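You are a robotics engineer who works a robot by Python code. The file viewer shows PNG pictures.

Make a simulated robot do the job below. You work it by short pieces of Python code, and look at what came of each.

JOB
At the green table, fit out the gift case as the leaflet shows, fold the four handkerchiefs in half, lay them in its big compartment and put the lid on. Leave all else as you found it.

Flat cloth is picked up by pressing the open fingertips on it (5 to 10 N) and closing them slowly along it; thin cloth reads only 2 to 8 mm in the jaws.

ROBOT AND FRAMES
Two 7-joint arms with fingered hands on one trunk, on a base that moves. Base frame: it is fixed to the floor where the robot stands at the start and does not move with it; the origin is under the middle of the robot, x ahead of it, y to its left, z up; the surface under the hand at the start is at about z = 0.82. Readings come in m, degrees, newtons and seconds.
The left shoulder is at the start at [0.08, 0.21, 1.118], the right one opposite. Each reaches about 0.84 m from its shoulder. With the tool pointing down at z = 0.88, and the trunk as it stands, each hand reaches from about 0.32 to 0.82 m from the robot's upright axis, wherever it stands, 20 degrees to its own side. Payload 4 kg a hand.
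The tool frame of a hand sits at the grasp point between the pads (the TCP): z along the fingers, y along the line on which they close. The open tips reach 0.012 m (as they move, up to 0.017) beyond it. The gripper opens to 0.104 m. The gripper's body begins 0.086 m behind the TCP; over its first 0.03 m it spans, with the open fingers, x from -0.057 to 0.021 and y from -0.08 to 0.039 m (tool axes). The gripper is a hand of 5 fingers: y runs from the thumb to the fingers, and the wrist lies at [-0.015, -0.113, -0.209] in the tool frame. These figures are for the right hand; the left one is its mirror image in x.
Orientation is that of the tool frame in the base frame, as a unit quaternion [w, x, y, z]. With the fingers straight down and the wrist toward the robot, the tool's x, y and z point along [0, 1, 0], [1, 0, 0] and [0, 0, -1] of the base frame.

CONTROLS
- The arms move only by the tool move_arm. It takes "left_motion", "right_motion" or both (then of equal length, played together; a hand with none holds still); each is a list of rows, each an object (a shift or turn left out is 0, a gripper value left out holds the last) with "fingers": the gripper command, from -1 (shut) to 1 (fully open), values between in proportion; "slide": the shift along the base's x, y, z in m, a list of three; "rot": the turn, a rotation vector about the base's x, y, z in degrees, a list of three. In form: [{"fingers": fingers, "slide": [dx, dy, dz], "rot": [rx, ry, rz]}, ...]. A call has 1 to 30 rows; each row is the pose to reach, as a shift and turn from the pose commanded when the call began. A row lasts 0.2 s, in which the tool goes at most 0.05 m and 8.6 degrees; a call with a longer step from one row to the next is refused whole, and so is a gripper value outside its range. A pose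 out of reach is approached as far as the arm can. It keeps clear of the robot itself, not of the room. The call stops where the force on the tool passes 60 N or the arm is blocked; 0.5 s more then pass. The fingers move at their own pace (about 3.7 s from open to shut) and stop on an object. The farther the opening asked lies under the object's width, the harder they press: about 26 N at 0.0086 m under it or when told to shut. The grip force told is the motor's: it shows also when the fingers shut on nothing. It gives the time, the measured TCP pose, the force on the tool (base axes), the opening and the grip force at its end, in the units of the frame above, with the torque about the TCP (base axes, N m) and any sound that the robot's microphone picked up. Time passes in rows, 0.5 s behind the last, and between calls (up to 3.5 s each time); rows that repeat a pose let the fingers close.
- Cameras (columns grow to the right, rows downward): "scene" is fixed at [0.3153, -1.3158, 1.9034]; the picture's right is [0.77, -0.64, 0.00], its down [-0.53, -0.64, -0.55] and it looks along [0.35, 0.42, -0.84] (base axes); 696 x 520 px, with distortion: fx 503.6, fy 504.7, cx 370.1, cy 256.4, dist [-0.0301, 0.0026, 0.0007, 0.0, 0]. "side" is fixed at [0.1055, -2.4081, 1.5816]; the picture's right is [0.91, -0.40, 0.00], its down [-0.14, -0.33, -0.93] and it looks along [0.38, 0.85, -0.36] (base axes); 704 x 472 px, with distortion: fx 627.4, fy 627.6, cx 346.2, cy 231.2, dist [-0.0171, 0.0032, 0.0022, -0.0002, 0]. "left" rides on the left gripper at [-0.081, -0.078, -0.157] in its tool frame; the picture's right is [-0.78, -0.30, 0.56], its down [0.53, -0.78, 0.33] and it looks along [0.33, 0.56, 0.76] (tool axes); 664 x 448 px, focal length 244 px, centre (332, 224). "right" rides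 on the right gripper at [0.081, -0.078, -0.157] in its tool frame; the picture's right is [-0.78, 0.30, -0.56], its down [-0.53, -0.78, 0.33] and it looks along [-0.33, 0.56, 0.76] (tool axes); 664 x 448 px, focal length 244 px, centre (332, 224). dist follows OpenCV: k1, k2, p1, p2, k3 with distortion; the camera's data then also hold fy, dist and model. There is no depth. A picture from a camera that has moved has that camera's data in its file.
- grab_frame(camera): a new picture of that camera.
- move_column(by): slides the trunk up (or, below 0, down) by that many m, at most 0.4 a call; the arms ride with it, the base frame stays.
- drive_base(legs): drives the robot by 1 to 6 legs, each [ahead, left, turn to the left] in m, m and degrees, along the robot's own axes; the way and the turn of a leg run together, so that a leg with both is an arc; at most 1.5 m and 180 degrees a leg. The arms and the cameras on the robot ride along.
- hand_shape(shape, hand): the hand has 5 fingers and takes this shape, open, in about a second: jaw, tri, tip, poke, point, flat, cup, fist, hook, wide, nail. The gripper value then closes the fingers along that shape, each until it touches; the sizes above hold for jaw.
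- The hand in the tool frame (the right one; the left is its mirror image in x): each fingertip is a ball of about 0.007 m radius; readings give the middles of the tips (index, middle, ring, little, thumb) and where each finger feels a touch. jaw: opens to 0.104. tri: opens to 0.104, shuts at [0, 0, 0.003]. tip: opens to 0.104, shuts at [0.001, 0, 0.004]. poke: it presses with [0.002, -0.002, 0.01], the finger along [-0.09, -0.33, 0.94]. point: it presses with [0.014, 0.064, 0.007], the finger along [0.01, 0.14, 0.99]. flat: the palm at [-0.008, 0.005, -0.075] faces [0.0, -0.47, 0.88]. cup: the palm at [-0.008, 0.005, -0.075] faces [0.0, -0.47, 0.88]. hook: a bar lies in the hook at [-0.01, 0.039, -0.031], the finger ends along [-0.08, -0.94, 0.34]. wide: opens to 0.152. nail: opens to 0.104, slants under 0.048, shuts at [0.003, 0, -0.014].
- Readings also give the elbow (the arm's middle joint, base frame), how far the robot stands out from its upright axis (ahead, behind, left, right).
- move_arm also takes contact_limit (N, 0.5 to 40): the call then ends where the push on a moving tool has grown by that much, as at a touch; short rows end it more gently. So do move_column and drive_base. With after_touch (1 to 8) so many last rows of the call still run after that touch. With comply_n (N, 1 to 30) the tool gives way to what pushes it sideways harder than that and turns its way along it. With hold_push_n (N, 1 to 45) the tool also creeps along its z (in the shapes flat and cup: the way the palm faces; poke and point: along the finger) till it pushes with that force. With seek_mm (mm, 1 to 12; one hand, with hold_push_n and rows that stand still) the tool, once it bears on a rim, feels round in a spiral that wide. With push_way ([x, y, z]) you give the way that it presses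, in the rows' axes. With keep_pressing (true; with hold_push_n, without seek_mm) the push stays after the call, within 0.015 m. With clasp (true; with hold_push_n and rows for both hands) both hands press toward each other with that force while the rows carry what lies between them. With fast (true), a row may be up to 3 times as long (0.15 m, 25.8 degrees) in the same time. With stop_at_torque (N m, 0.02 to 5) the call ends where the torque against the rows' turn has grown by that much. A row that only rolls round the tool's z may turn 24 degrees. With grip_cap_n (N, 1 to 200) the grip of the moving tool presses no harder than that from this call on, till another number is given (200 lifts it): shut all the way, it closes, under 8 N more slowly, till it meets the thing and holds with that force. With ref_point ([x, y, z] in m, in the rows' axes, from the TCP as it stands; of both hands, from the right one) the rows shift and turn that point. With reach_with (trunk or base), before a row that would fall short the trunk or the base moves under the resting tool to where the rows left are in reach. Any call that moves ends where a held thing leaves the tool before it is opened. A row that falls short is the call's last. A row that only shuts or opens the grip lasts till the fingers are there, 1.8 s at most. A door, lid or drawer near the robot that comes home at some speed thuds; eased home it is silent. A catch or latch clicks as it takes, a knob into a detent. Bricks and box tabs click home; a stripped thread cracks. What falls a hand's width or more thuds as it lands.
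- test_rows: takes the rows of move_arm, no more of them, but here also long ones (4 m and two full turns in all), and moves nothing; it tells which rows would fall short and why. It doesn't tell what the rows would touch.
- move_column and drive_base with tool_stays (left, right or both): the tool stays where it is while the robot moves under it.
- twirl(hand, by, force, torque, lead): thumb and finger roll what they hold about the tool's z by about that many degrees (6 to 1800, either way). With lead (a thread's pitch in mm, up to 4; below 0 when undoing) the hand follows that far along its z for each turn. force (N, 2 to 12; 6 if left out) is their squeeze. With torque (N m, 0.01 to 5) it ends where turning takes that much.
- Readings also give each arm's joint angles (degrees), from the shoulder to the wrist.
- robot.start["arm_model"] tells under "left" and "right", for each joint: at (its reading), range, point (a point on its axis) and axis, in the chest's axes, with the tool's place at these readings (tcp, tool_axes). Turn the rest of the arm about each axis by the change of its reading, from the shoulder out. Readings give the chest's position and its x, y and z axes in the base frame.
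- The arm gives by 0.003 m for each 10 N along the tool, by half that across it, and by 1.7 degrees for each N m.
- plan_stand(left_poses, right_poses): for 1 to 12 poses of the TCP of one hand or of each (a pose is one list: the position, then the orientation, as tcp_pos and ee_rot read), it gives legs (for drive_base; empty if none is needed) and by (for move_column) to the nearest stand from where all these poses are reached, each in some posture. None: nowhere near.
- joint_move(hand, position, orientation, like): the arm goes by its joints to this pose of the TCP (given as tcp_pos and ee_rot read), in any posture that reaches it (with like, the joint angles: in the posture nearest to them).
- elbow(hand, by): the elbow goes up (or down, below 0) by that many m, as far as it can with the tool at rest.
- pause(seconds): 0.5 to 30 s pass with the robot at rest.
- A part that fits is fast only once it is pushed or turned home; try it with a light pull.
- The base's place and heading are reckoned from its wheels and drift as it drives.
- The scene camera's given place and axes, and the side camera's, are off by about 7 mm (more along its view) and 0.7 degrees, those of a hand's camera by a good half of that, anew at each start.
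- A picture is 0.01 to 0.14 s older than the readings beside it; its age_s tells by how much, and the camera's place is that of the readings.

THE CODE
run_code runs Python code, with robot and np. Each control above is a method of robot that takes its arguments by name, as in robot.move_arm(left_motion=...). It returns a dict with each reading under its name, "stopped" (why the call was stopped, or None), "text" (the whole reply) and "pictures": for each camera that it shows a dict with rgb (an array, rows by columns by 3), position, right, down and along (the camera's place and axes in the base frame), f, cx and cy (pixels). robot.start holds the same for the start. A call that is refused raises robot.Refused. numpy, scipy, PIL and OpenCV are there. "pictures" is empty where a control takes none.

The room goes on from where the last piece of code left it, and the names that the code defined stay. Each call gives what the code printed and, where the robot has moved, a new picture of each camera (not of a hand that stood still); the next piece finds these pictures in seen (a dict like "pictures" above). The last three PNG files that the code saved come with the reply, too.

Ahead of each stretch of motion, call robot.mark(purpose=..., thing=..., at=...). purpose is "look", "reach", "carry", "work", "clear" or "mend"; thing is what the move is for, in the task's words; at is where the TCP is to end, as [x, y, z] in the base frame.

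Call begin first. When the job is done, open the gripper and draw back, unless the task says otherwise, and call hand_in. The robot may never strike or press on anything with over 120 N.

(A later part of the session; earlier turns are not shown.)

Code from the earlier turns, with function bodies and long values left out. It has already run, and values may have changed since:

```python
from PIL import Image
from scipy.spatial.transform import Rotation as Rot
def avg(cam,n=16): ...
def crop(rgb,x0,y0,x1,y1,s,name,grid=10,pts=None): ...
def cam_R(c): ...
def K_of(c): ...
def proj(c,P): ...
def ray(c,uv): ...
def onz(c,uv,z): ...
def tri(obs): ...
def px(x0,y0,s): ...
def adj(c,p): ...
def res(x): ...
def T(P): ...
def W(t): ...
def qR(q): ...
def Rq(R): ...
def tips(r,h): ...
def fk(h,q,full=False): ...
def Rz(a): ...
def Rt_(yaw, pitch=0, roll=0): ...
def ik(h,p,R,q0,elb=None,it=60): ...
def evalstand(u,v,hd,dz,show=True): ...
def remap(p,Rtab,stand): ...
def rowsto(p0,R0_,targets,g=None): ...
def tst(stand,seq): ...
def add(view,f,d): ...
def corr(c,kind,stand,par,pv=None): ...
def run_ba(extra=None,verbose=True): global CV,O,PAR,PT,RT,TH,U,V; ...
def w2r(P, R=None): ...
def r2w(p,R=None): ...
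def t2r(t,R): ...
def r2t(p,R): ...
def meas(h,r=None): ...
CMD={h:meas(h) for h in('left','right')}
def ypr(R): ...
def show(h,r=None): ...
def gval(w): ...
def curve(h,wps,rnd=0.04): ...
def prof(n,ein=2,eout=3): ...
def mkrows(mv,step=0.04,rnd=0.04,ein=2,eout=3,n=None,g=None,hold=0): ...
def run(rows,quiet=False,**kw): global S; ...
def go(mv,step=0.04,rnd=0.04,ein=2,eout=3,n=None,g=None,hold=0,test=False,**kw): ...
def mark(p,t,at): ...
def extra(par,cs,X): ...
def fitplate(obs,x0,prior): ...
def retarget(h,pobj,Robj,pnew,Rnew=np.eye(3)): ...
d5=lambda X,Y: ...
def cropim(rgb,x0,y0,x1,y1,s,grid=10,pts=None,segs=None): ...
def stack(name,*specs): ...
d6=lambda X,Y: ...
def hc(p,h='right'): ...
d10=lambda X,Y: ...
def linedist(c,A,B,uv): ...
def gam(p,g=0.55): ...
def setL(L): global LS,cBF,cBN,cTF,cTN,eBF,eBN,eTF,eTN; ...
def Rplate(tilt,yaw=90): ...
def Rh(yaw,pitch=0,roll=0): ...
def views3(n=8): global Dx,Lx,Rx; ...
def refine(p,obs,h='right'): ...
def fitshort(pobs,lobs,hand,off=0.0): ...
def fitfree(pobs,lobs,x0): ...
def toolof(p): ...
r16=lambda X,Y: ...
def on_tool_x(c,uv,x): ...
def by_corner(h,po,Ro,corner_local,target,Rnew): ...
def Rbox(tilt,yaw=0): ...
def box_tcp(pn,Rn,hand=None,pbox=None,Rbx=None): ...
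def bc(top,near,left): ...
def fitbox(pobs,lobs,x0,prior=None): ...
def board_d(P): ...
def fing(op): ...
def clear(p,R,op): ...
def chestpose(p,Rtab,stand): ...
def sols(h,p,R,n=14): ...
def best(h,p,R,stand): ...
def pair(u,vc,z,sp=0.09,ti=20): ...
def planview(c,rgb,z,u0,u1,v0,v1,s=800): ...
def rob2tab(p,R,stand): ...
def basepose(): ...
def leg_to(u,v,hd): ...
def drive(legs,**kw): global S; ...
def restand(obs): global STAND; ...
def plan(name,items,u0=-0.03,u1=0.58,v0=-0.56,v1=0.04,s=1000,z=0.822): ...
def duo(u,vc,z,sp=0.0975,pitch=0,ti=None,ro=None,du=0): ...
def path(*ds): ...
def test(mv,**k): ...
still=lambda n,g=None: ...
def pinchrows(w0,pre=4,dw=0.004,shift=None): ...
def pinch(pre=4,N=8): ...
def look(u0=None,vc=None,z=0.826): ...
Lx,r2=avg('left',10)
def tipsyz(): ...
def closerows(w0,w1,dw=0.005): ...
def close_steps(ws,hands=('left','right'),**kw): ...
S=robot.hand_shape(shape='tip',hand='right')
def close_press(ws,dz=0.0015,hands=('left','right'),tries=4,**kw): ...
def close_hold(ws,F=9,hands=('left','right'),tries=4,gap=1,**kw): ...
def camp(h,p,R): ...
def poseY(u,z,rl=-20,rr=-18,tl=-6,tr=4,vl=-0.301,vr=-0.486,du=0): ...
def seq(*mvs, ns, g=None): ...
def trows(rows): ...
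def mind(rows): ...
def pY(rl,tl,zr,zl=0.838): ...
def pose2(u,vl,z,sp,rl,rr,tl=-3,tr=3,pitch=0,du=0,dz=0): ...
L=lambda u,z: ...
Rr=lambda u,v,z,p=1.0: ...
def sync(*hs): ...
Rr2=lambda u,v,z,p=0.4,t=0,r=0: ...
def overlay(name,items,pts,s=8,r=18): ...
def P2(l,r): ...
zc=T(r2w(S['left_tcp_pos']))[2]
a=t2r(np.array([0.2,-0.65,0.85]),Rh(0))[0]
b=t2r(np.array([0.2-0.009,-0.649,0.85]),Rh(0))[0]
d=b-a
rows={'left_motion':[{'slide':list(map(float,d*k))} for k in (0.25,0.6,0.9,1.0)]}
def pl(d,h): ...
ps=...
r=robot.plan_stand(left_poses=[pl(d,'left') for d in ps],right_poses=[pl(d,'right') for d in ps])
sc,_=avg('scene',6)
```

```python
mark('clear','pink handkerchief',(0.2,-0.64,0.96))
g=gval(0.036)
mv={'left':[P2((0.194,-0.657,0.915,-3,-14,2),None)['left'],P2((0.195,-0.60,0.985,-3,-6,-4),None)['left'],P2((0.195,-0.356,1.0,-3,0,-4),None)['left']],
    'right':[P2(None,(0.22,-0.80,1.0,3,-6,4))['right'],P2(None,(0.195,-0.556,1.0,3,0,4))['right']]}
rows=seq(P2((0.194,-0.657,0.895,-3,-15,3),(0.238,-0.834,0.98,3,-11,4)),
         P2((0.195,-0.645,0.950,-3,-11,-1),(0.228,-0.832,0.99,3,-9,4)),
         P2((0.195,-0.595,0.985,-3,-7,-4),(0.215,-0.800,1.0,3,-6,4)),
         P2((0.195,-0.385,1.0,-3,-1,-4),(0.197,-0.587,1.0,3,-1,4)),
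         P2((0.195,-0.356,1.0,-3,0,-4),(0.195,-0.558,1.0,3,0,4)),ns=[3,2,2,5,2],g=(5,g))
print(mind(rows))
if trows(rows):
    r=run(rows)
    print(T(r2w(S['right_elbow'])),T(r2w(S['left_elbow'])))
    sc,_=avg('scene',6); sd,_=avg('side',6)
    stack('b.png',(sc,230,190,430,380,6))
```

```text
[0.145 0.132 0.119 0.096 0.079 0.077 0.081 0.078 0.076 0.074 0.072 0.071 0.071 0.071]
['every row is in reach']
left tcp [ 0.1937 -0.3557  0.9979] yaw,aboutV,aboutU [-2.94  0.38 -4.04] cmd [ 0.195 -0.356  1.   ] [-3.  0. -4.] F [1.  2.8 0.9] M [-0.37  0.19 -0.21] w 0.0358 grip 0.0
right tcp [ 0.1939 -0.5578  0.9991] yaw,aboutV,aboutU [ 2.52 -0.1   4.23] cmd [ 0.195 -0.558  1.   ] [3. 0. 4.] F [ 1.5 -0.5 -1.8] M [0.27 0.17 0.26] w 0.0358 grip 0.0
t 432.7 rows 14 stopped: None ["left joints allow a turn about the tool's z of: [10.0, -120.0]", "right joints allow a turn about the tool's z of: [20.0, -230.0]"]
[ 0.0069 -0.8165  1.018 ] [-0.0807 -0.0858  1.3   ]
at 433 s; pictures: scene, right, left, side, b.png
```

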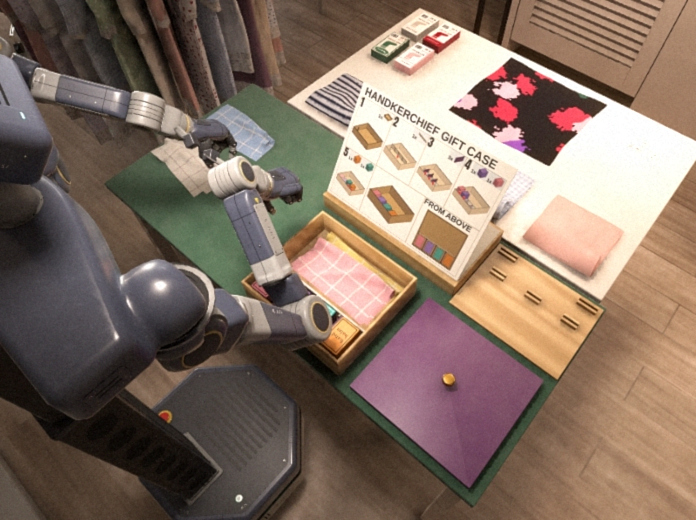

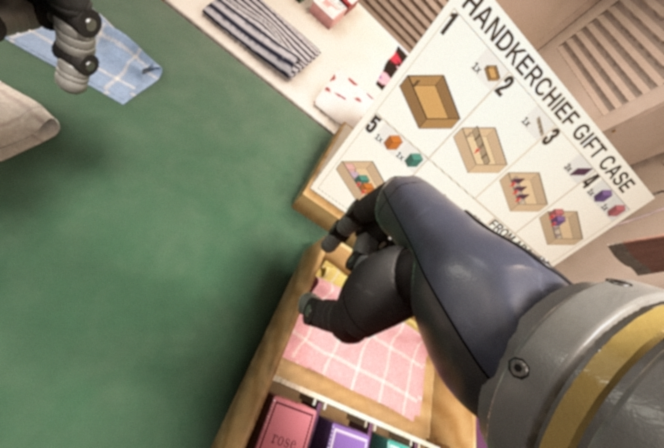

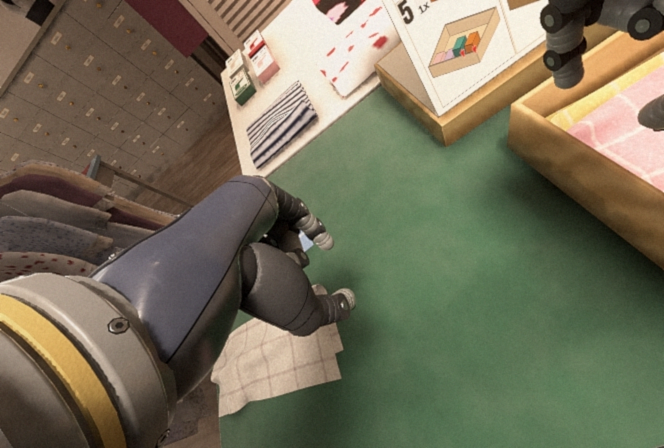

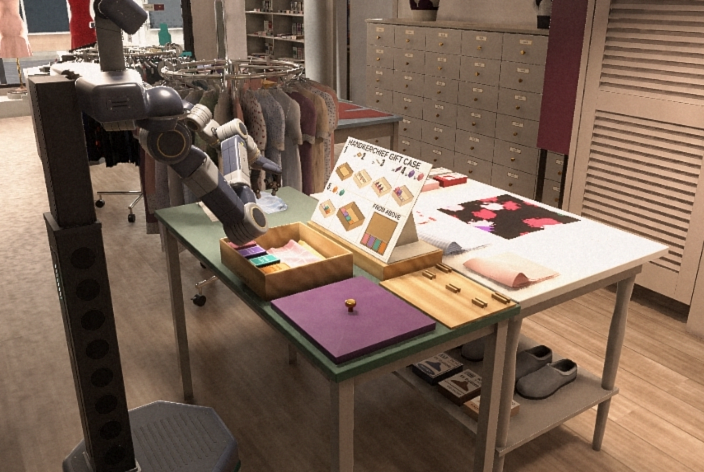

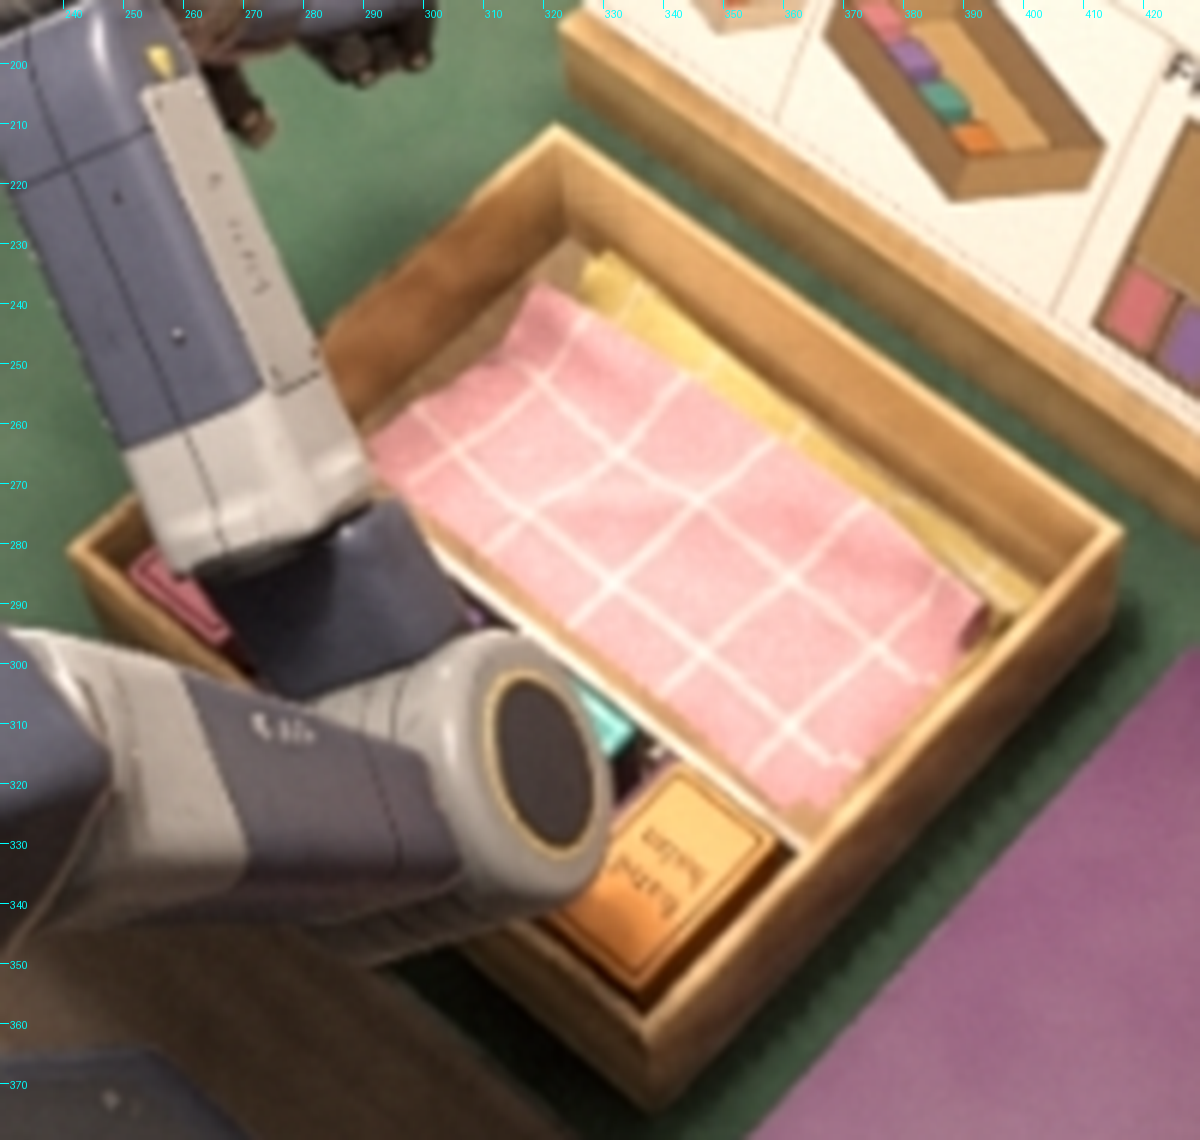

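```python
print(S['stands out'])
print(trows(mkrows(path(pose2(0.24,-0.037-0.293,0.834,0.196,-4,4)))))
mark('reach','white handkerchief',(0.245,-0.235,0.85))
lg=leg_to(-0.249,-0.583+0.293/1.045,0); print(lg)
drive([lg])
look(0.05,-0.135,0.824)
Image.fromarray(Lx['rgb']).resize((1328,896)).save('b.png')
```

```text
[0.49, 0.27, 0.57, 0.31]
['every row is in reach']
True
[-3.2051542112245e-05, 0.2805410827463191, 0.01069469441406029]
left tcp [ 0.1954 -0.0666  0.9978] yaw,aboutV,aboutU [-3.19  0.38 -4.2 ] cmd [ 0.1954 -0.0666  0.9978] [-3.19  0.38 -4.2 ] F [ 1.   1.3 -0.1] M [-0.15  0.12 -0.03] w 0.0358 grip 0.2
right tcp [ 0.1943 -0.2687  0.9992] yaw,aboutV,aboutU [ 2.2  -0.15  3.98] cmd [ 0.1943 -0.2687  0.9992] [ 2.2  -0.15  3.98] F [ 0.6 -2.1 -2.2] M [0.5  0.07 0.12] w 0.0358 grip 0.1
t 434.6 None [-0.2509 -0.2916 -0.4107]
at 435 s; pictures: scene, right, left, side, a.png, c.png, b.png
```

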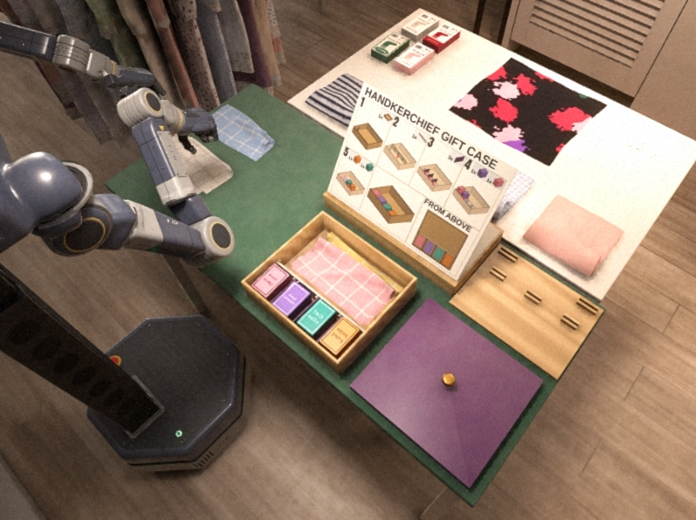

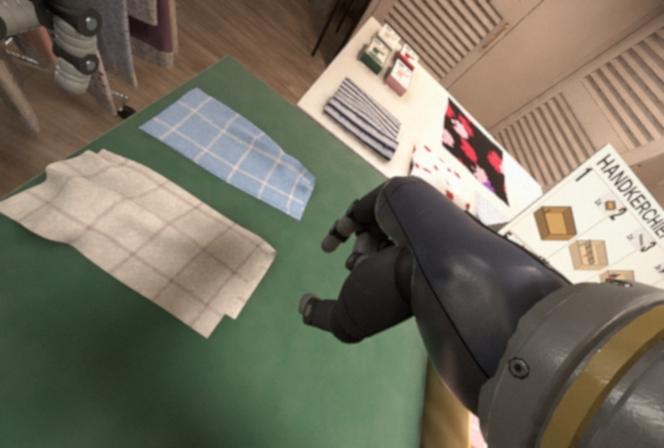

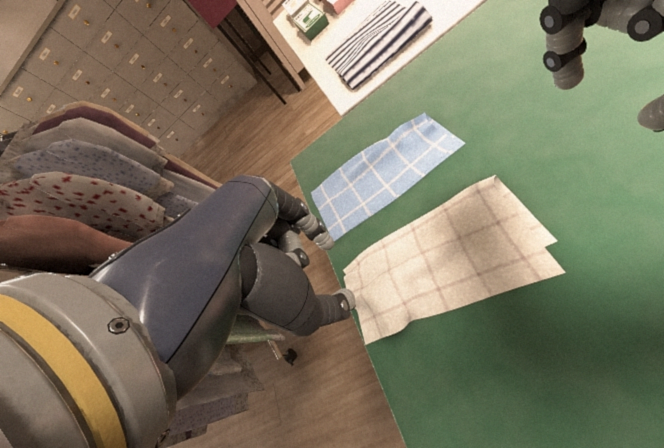

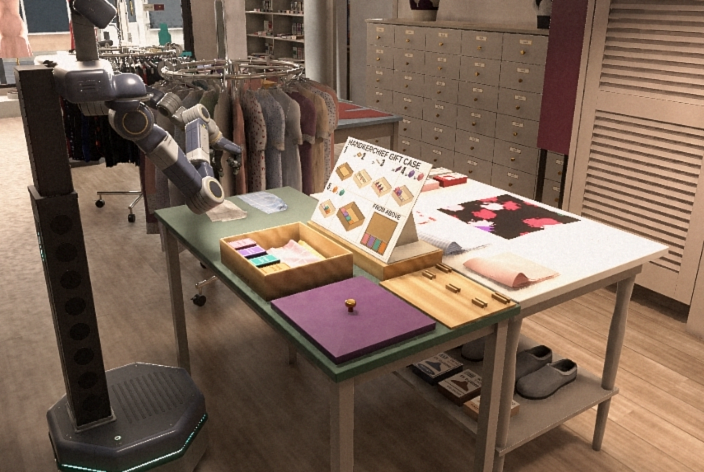

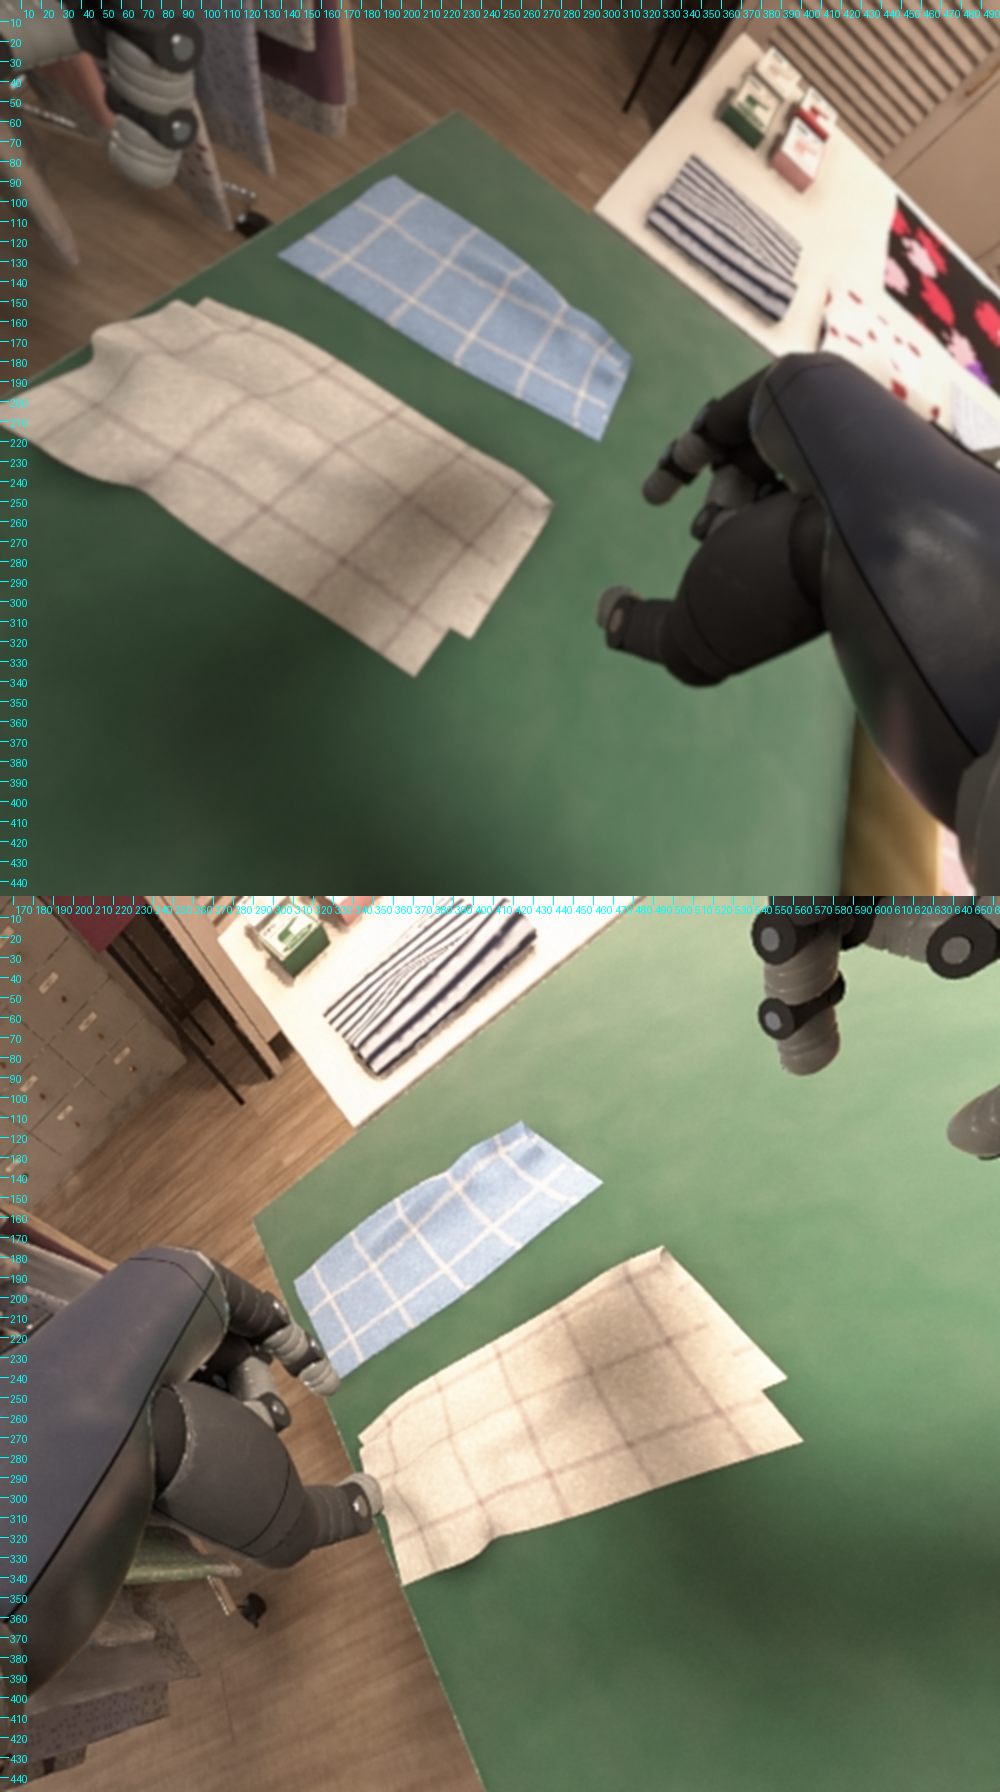

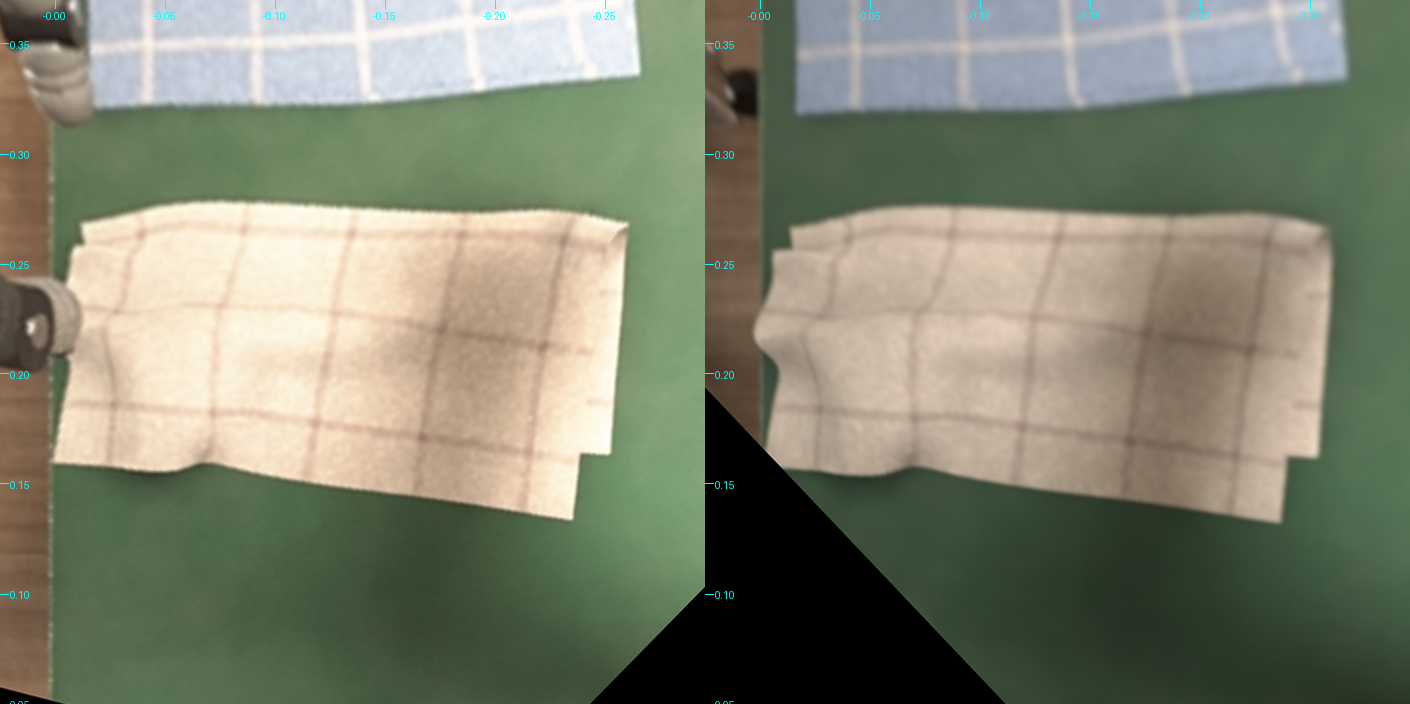

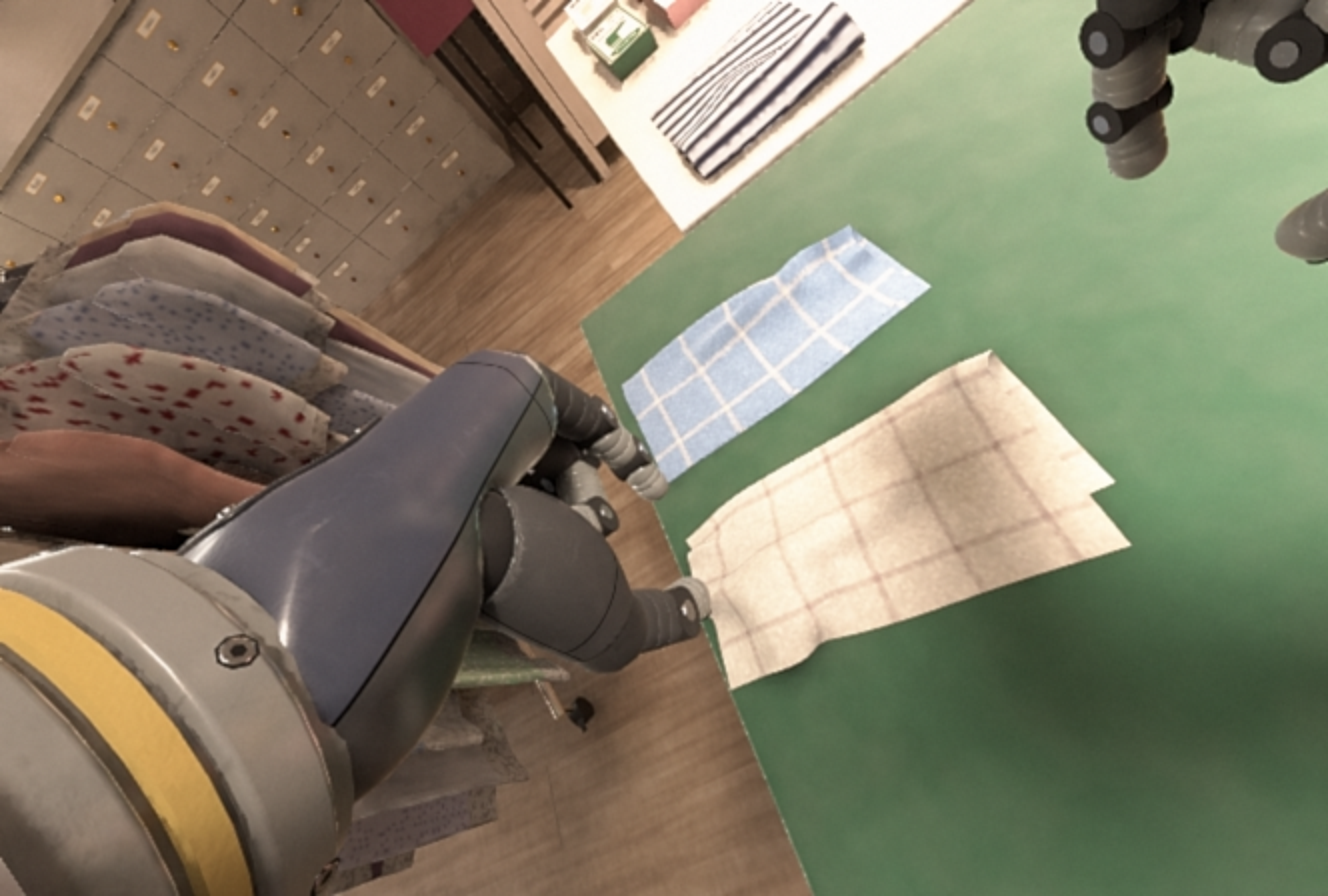

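```python
wp=[P2((0.255,-0.040,0.885,-3,0,-4),(0.247,-0.234,0.885,3,0,4)),P2((0.265,-0.036,0.842,-3,0,-4),(0.255,-0.229,0.842,3,0,4))]
rows=mkrows(path(*wp),step=0.03,rnd=0.03,eout=4,g={'right':gval(0.046)})
print(mind(rows))
if trows(rows):
    r=run(rows); tipsyz()
    print(T(r2w(S['right_elbow'])),T(r2w(S['left_elbow'])))
    look(0.08,-0.135,0.824)
```

```text
[0.07  0.069 0.067 0.066 0.064 0.063 0.063 0.063 0.062]
['every row is in reach']
left tcp [ 0.2646 -0.0388  0.8425] yaw,aboutV,aboutU [-3.18  0.27 -3.8 ] cmd [ 0.265 -0.036  0.842] [-3.  0. -4.] F [ 0.5  1.3 -0.8] M [-0.19  0.   -0.07] w 0.0358 grip 0.2
right tcp [ 0.2559 -0.2313  0.8431] yaw,aboutV,aboutU [ 2.68 -0.    3.99] cmd [ 0.255 -0.229  0.842] [3. 0. 4.] F [ 0.2 -1.3 -2.1] M [ 0.27 -0.    0.03] w 0.0449 grip 0.0
t 437.5 rows 9 stopped: None ["left joints allow a turn about the tool's z of: [30.0, -170.0]", "right joints allow a turn about the tool's z of: [100.0, -140.0]"]
L [[-0.0001, 0.0248, 0.0045], [0.0083, -0.0051, -0.0478], [0.0005, -0.0261, 0.0034]] R [[0.0, 0.0303, 0.004], [-0.009, -0.0034, -0.0467], [-0.0004, -0.0294, 0.0033]]
[-0.0158 -0.5193  1.004 ] [-0.0404  0.1812  1.19  ]
at 438 s; pictures: scene, right, left, side, a.png, c.png
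```

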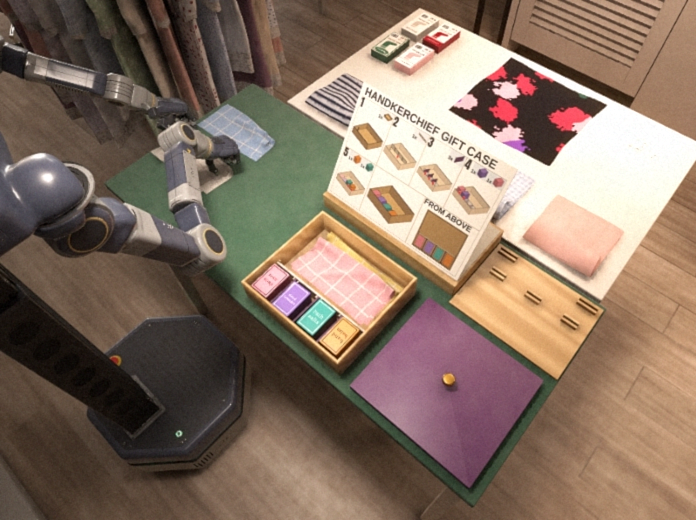

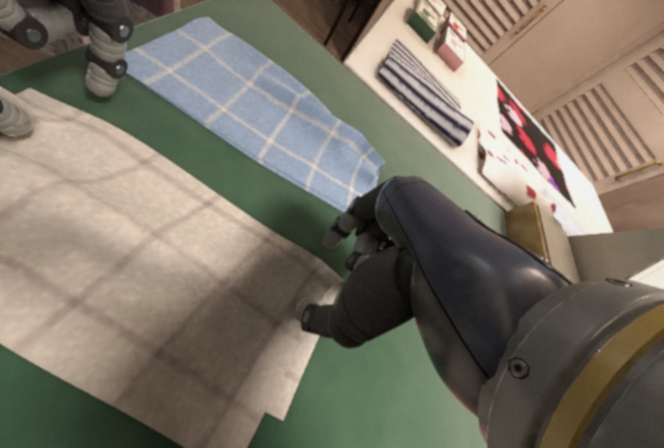

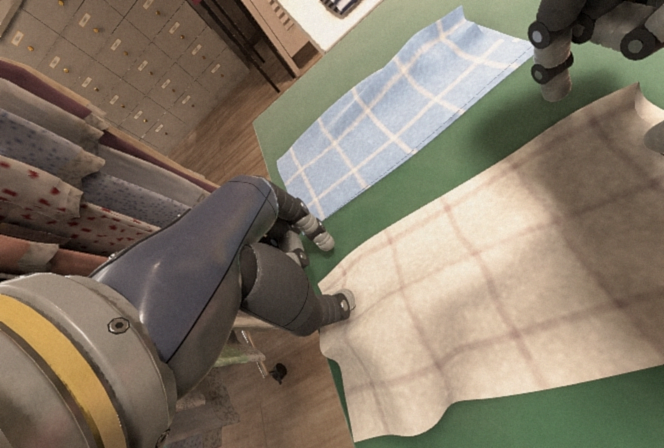

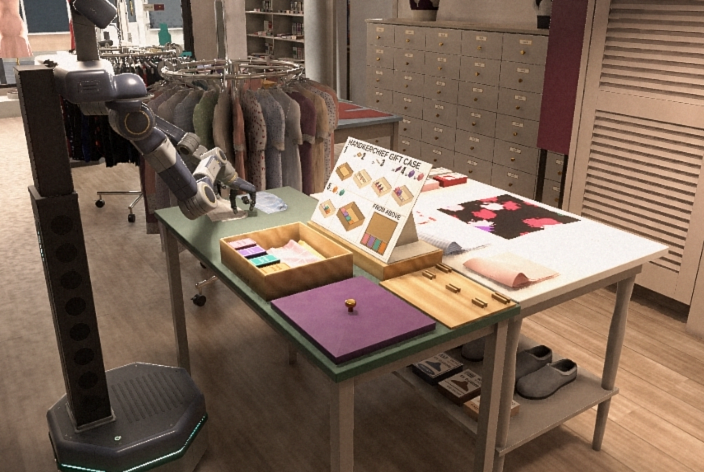

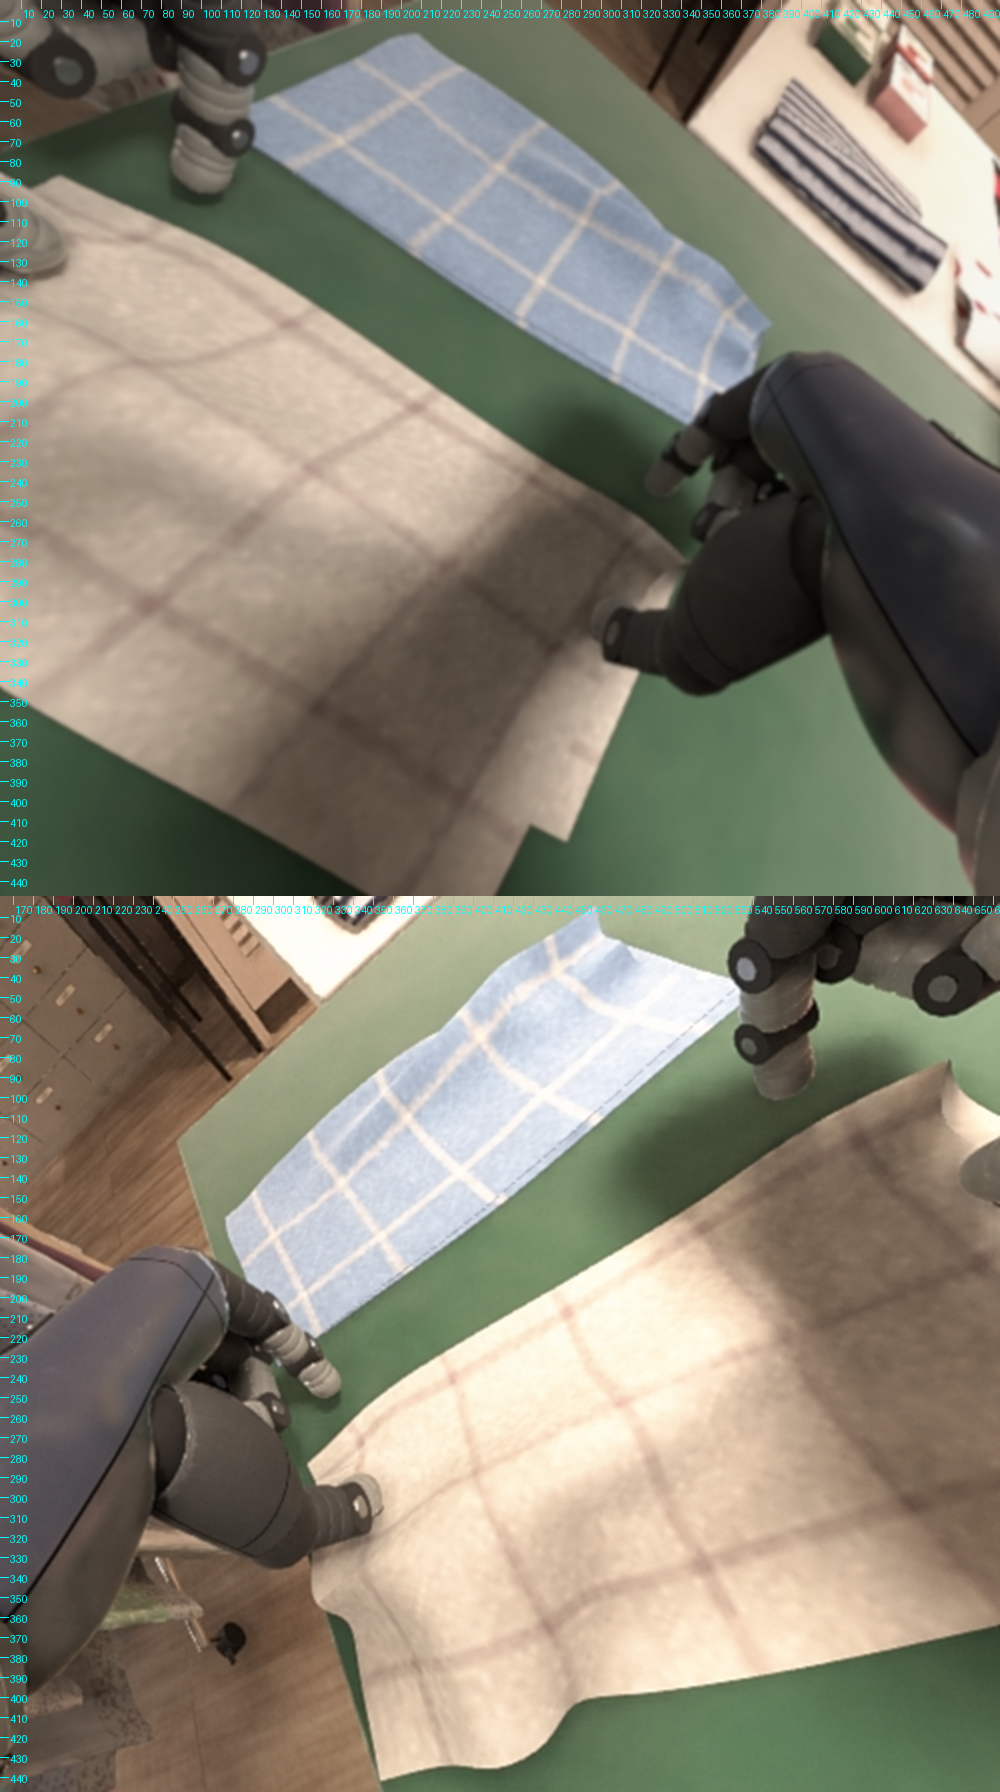

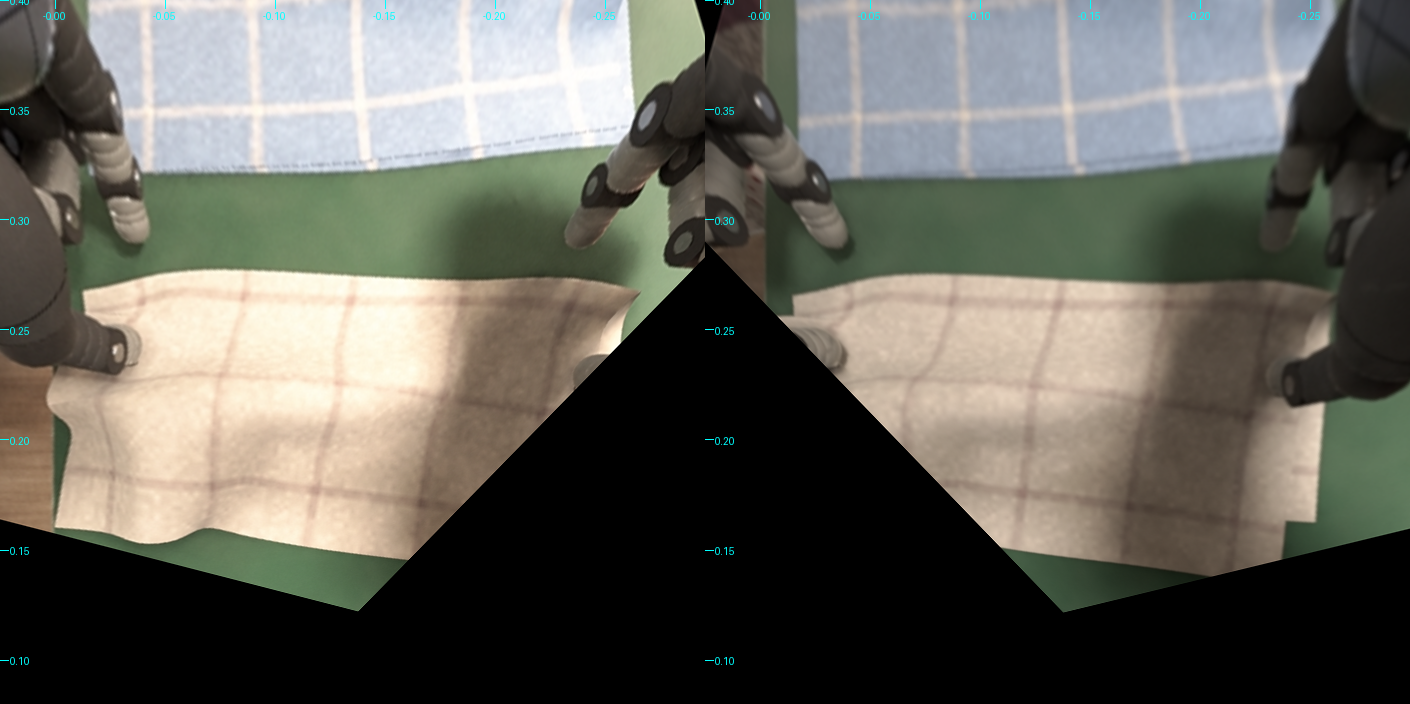

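```python
def pinch(h,du,F,cap=12,pre=5,dv=0,wend=-1):
    import re
    r=None
    uvec=t2r(np.array([1.,0,0]),Rh(0))[0]-t2r(np.array([0.,0,0]),Rh(0))[0]; vvec=t2r(np.array([0.,1,0]),Rh(0))[0]-t2r(np.array([0.,0,0]),Rh(0))[0]
    w0=S[h+'_gripper_width']; tot=du*uvec+dv*vvec; tot[2]=0
    for attempt in range(4):
        w=S[h+'_gripper_width']; frac=min(1,max(0,(w-0.006)/(w0-0.006)))
        ws=list(np.arange(w-0.005,max(0.004,wend),-0.005)); n=max(len(ws),1)
        rows=[{'slide':[0,0,0]}]*(pre if attempt==0 else 3)
        for i,x in enumerate(ws): rows.append({'slide':list(map(float,tot*frac*(i+1)/n)),'fingers':gval(x)})
        end=list(map(float,tot*frac))
        if wend<0: rows+=[{'slide':end,'fingers':-1}]*2
        r=run({h+'_motion':rows},hold_push_n=F,grip_cap_n=cap); sync(h); tipsyz()
        if not r['stopped']: break
    return r
rows=mkrows(path(P2((0.265,-0.033,0.8355,-3,0,-4),(0.254,-0.226,0.8345,3,0,4))),step=0.005,ein=1,eout=1)
r=run(rows)
mark('work','white handkerchief',(0.258,-0.228,0.833))
r=pinch('right',0.0035,5.0)
look(0.08,-0.135,0.824)
```

```text
left tcp [ 0.2651 -0.0349  0.8355] yaw,aboutV,aboutU [-3.18  0.19 -3.72] cmd [ 0.265  -0.033   0.8355] [-3.  0. -4.] F [-0.   0.6 -0.8] M [-0.07 -0.08  0.04] w 0.0358 grip 0.1
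right tcp [ 0.2541 -0.2283  0.8353] yaw,aboutV,aboutU [2.85 0.08 3.92] cmd [ 0.254  -0.226   0.8345] [3. 0. 4.] F [ 2.4 -0.8 -0.3] M [0.26 0.38 0.06] w 0.0449 grip 0.0
t 438.3 rows 2 stopped: None ["left joints allow a turn about the tool's z of: [30.0, -170.0]", "right joints allow a turn about the tool's z of: [100.0, -130.0]"]
right tcp [ 0.2574 -0.2272  0.8308] yaw,aboutV,aboutU [ 2.84 -0.04  4.31] cmd [ 0.2574 -0.2272  0.8308] [ 2.84 -0.04  4.31] F [-2.5 -0.7  6.5] M [ 0.29  0.21 -0.04] w 0.0122 grip 12.4
t 443.9 rows 15 stopped: None ["right joints allow a turn about the tool's z of: [90.0, -130.0]"]
L [[-0.0001, 0.0248, 0.0045], [0.0083, -0.0051, -0.0478], [0.0005, -0.0261, 0.0034]] R [[0.001, 0.0076, 0.0019], [-0.0076, -0.0023, -0.0595], [0.0008, -0.007, 0.0015]]
at 444 s; pictures: scene, right, left, side, a.png, c.png
```

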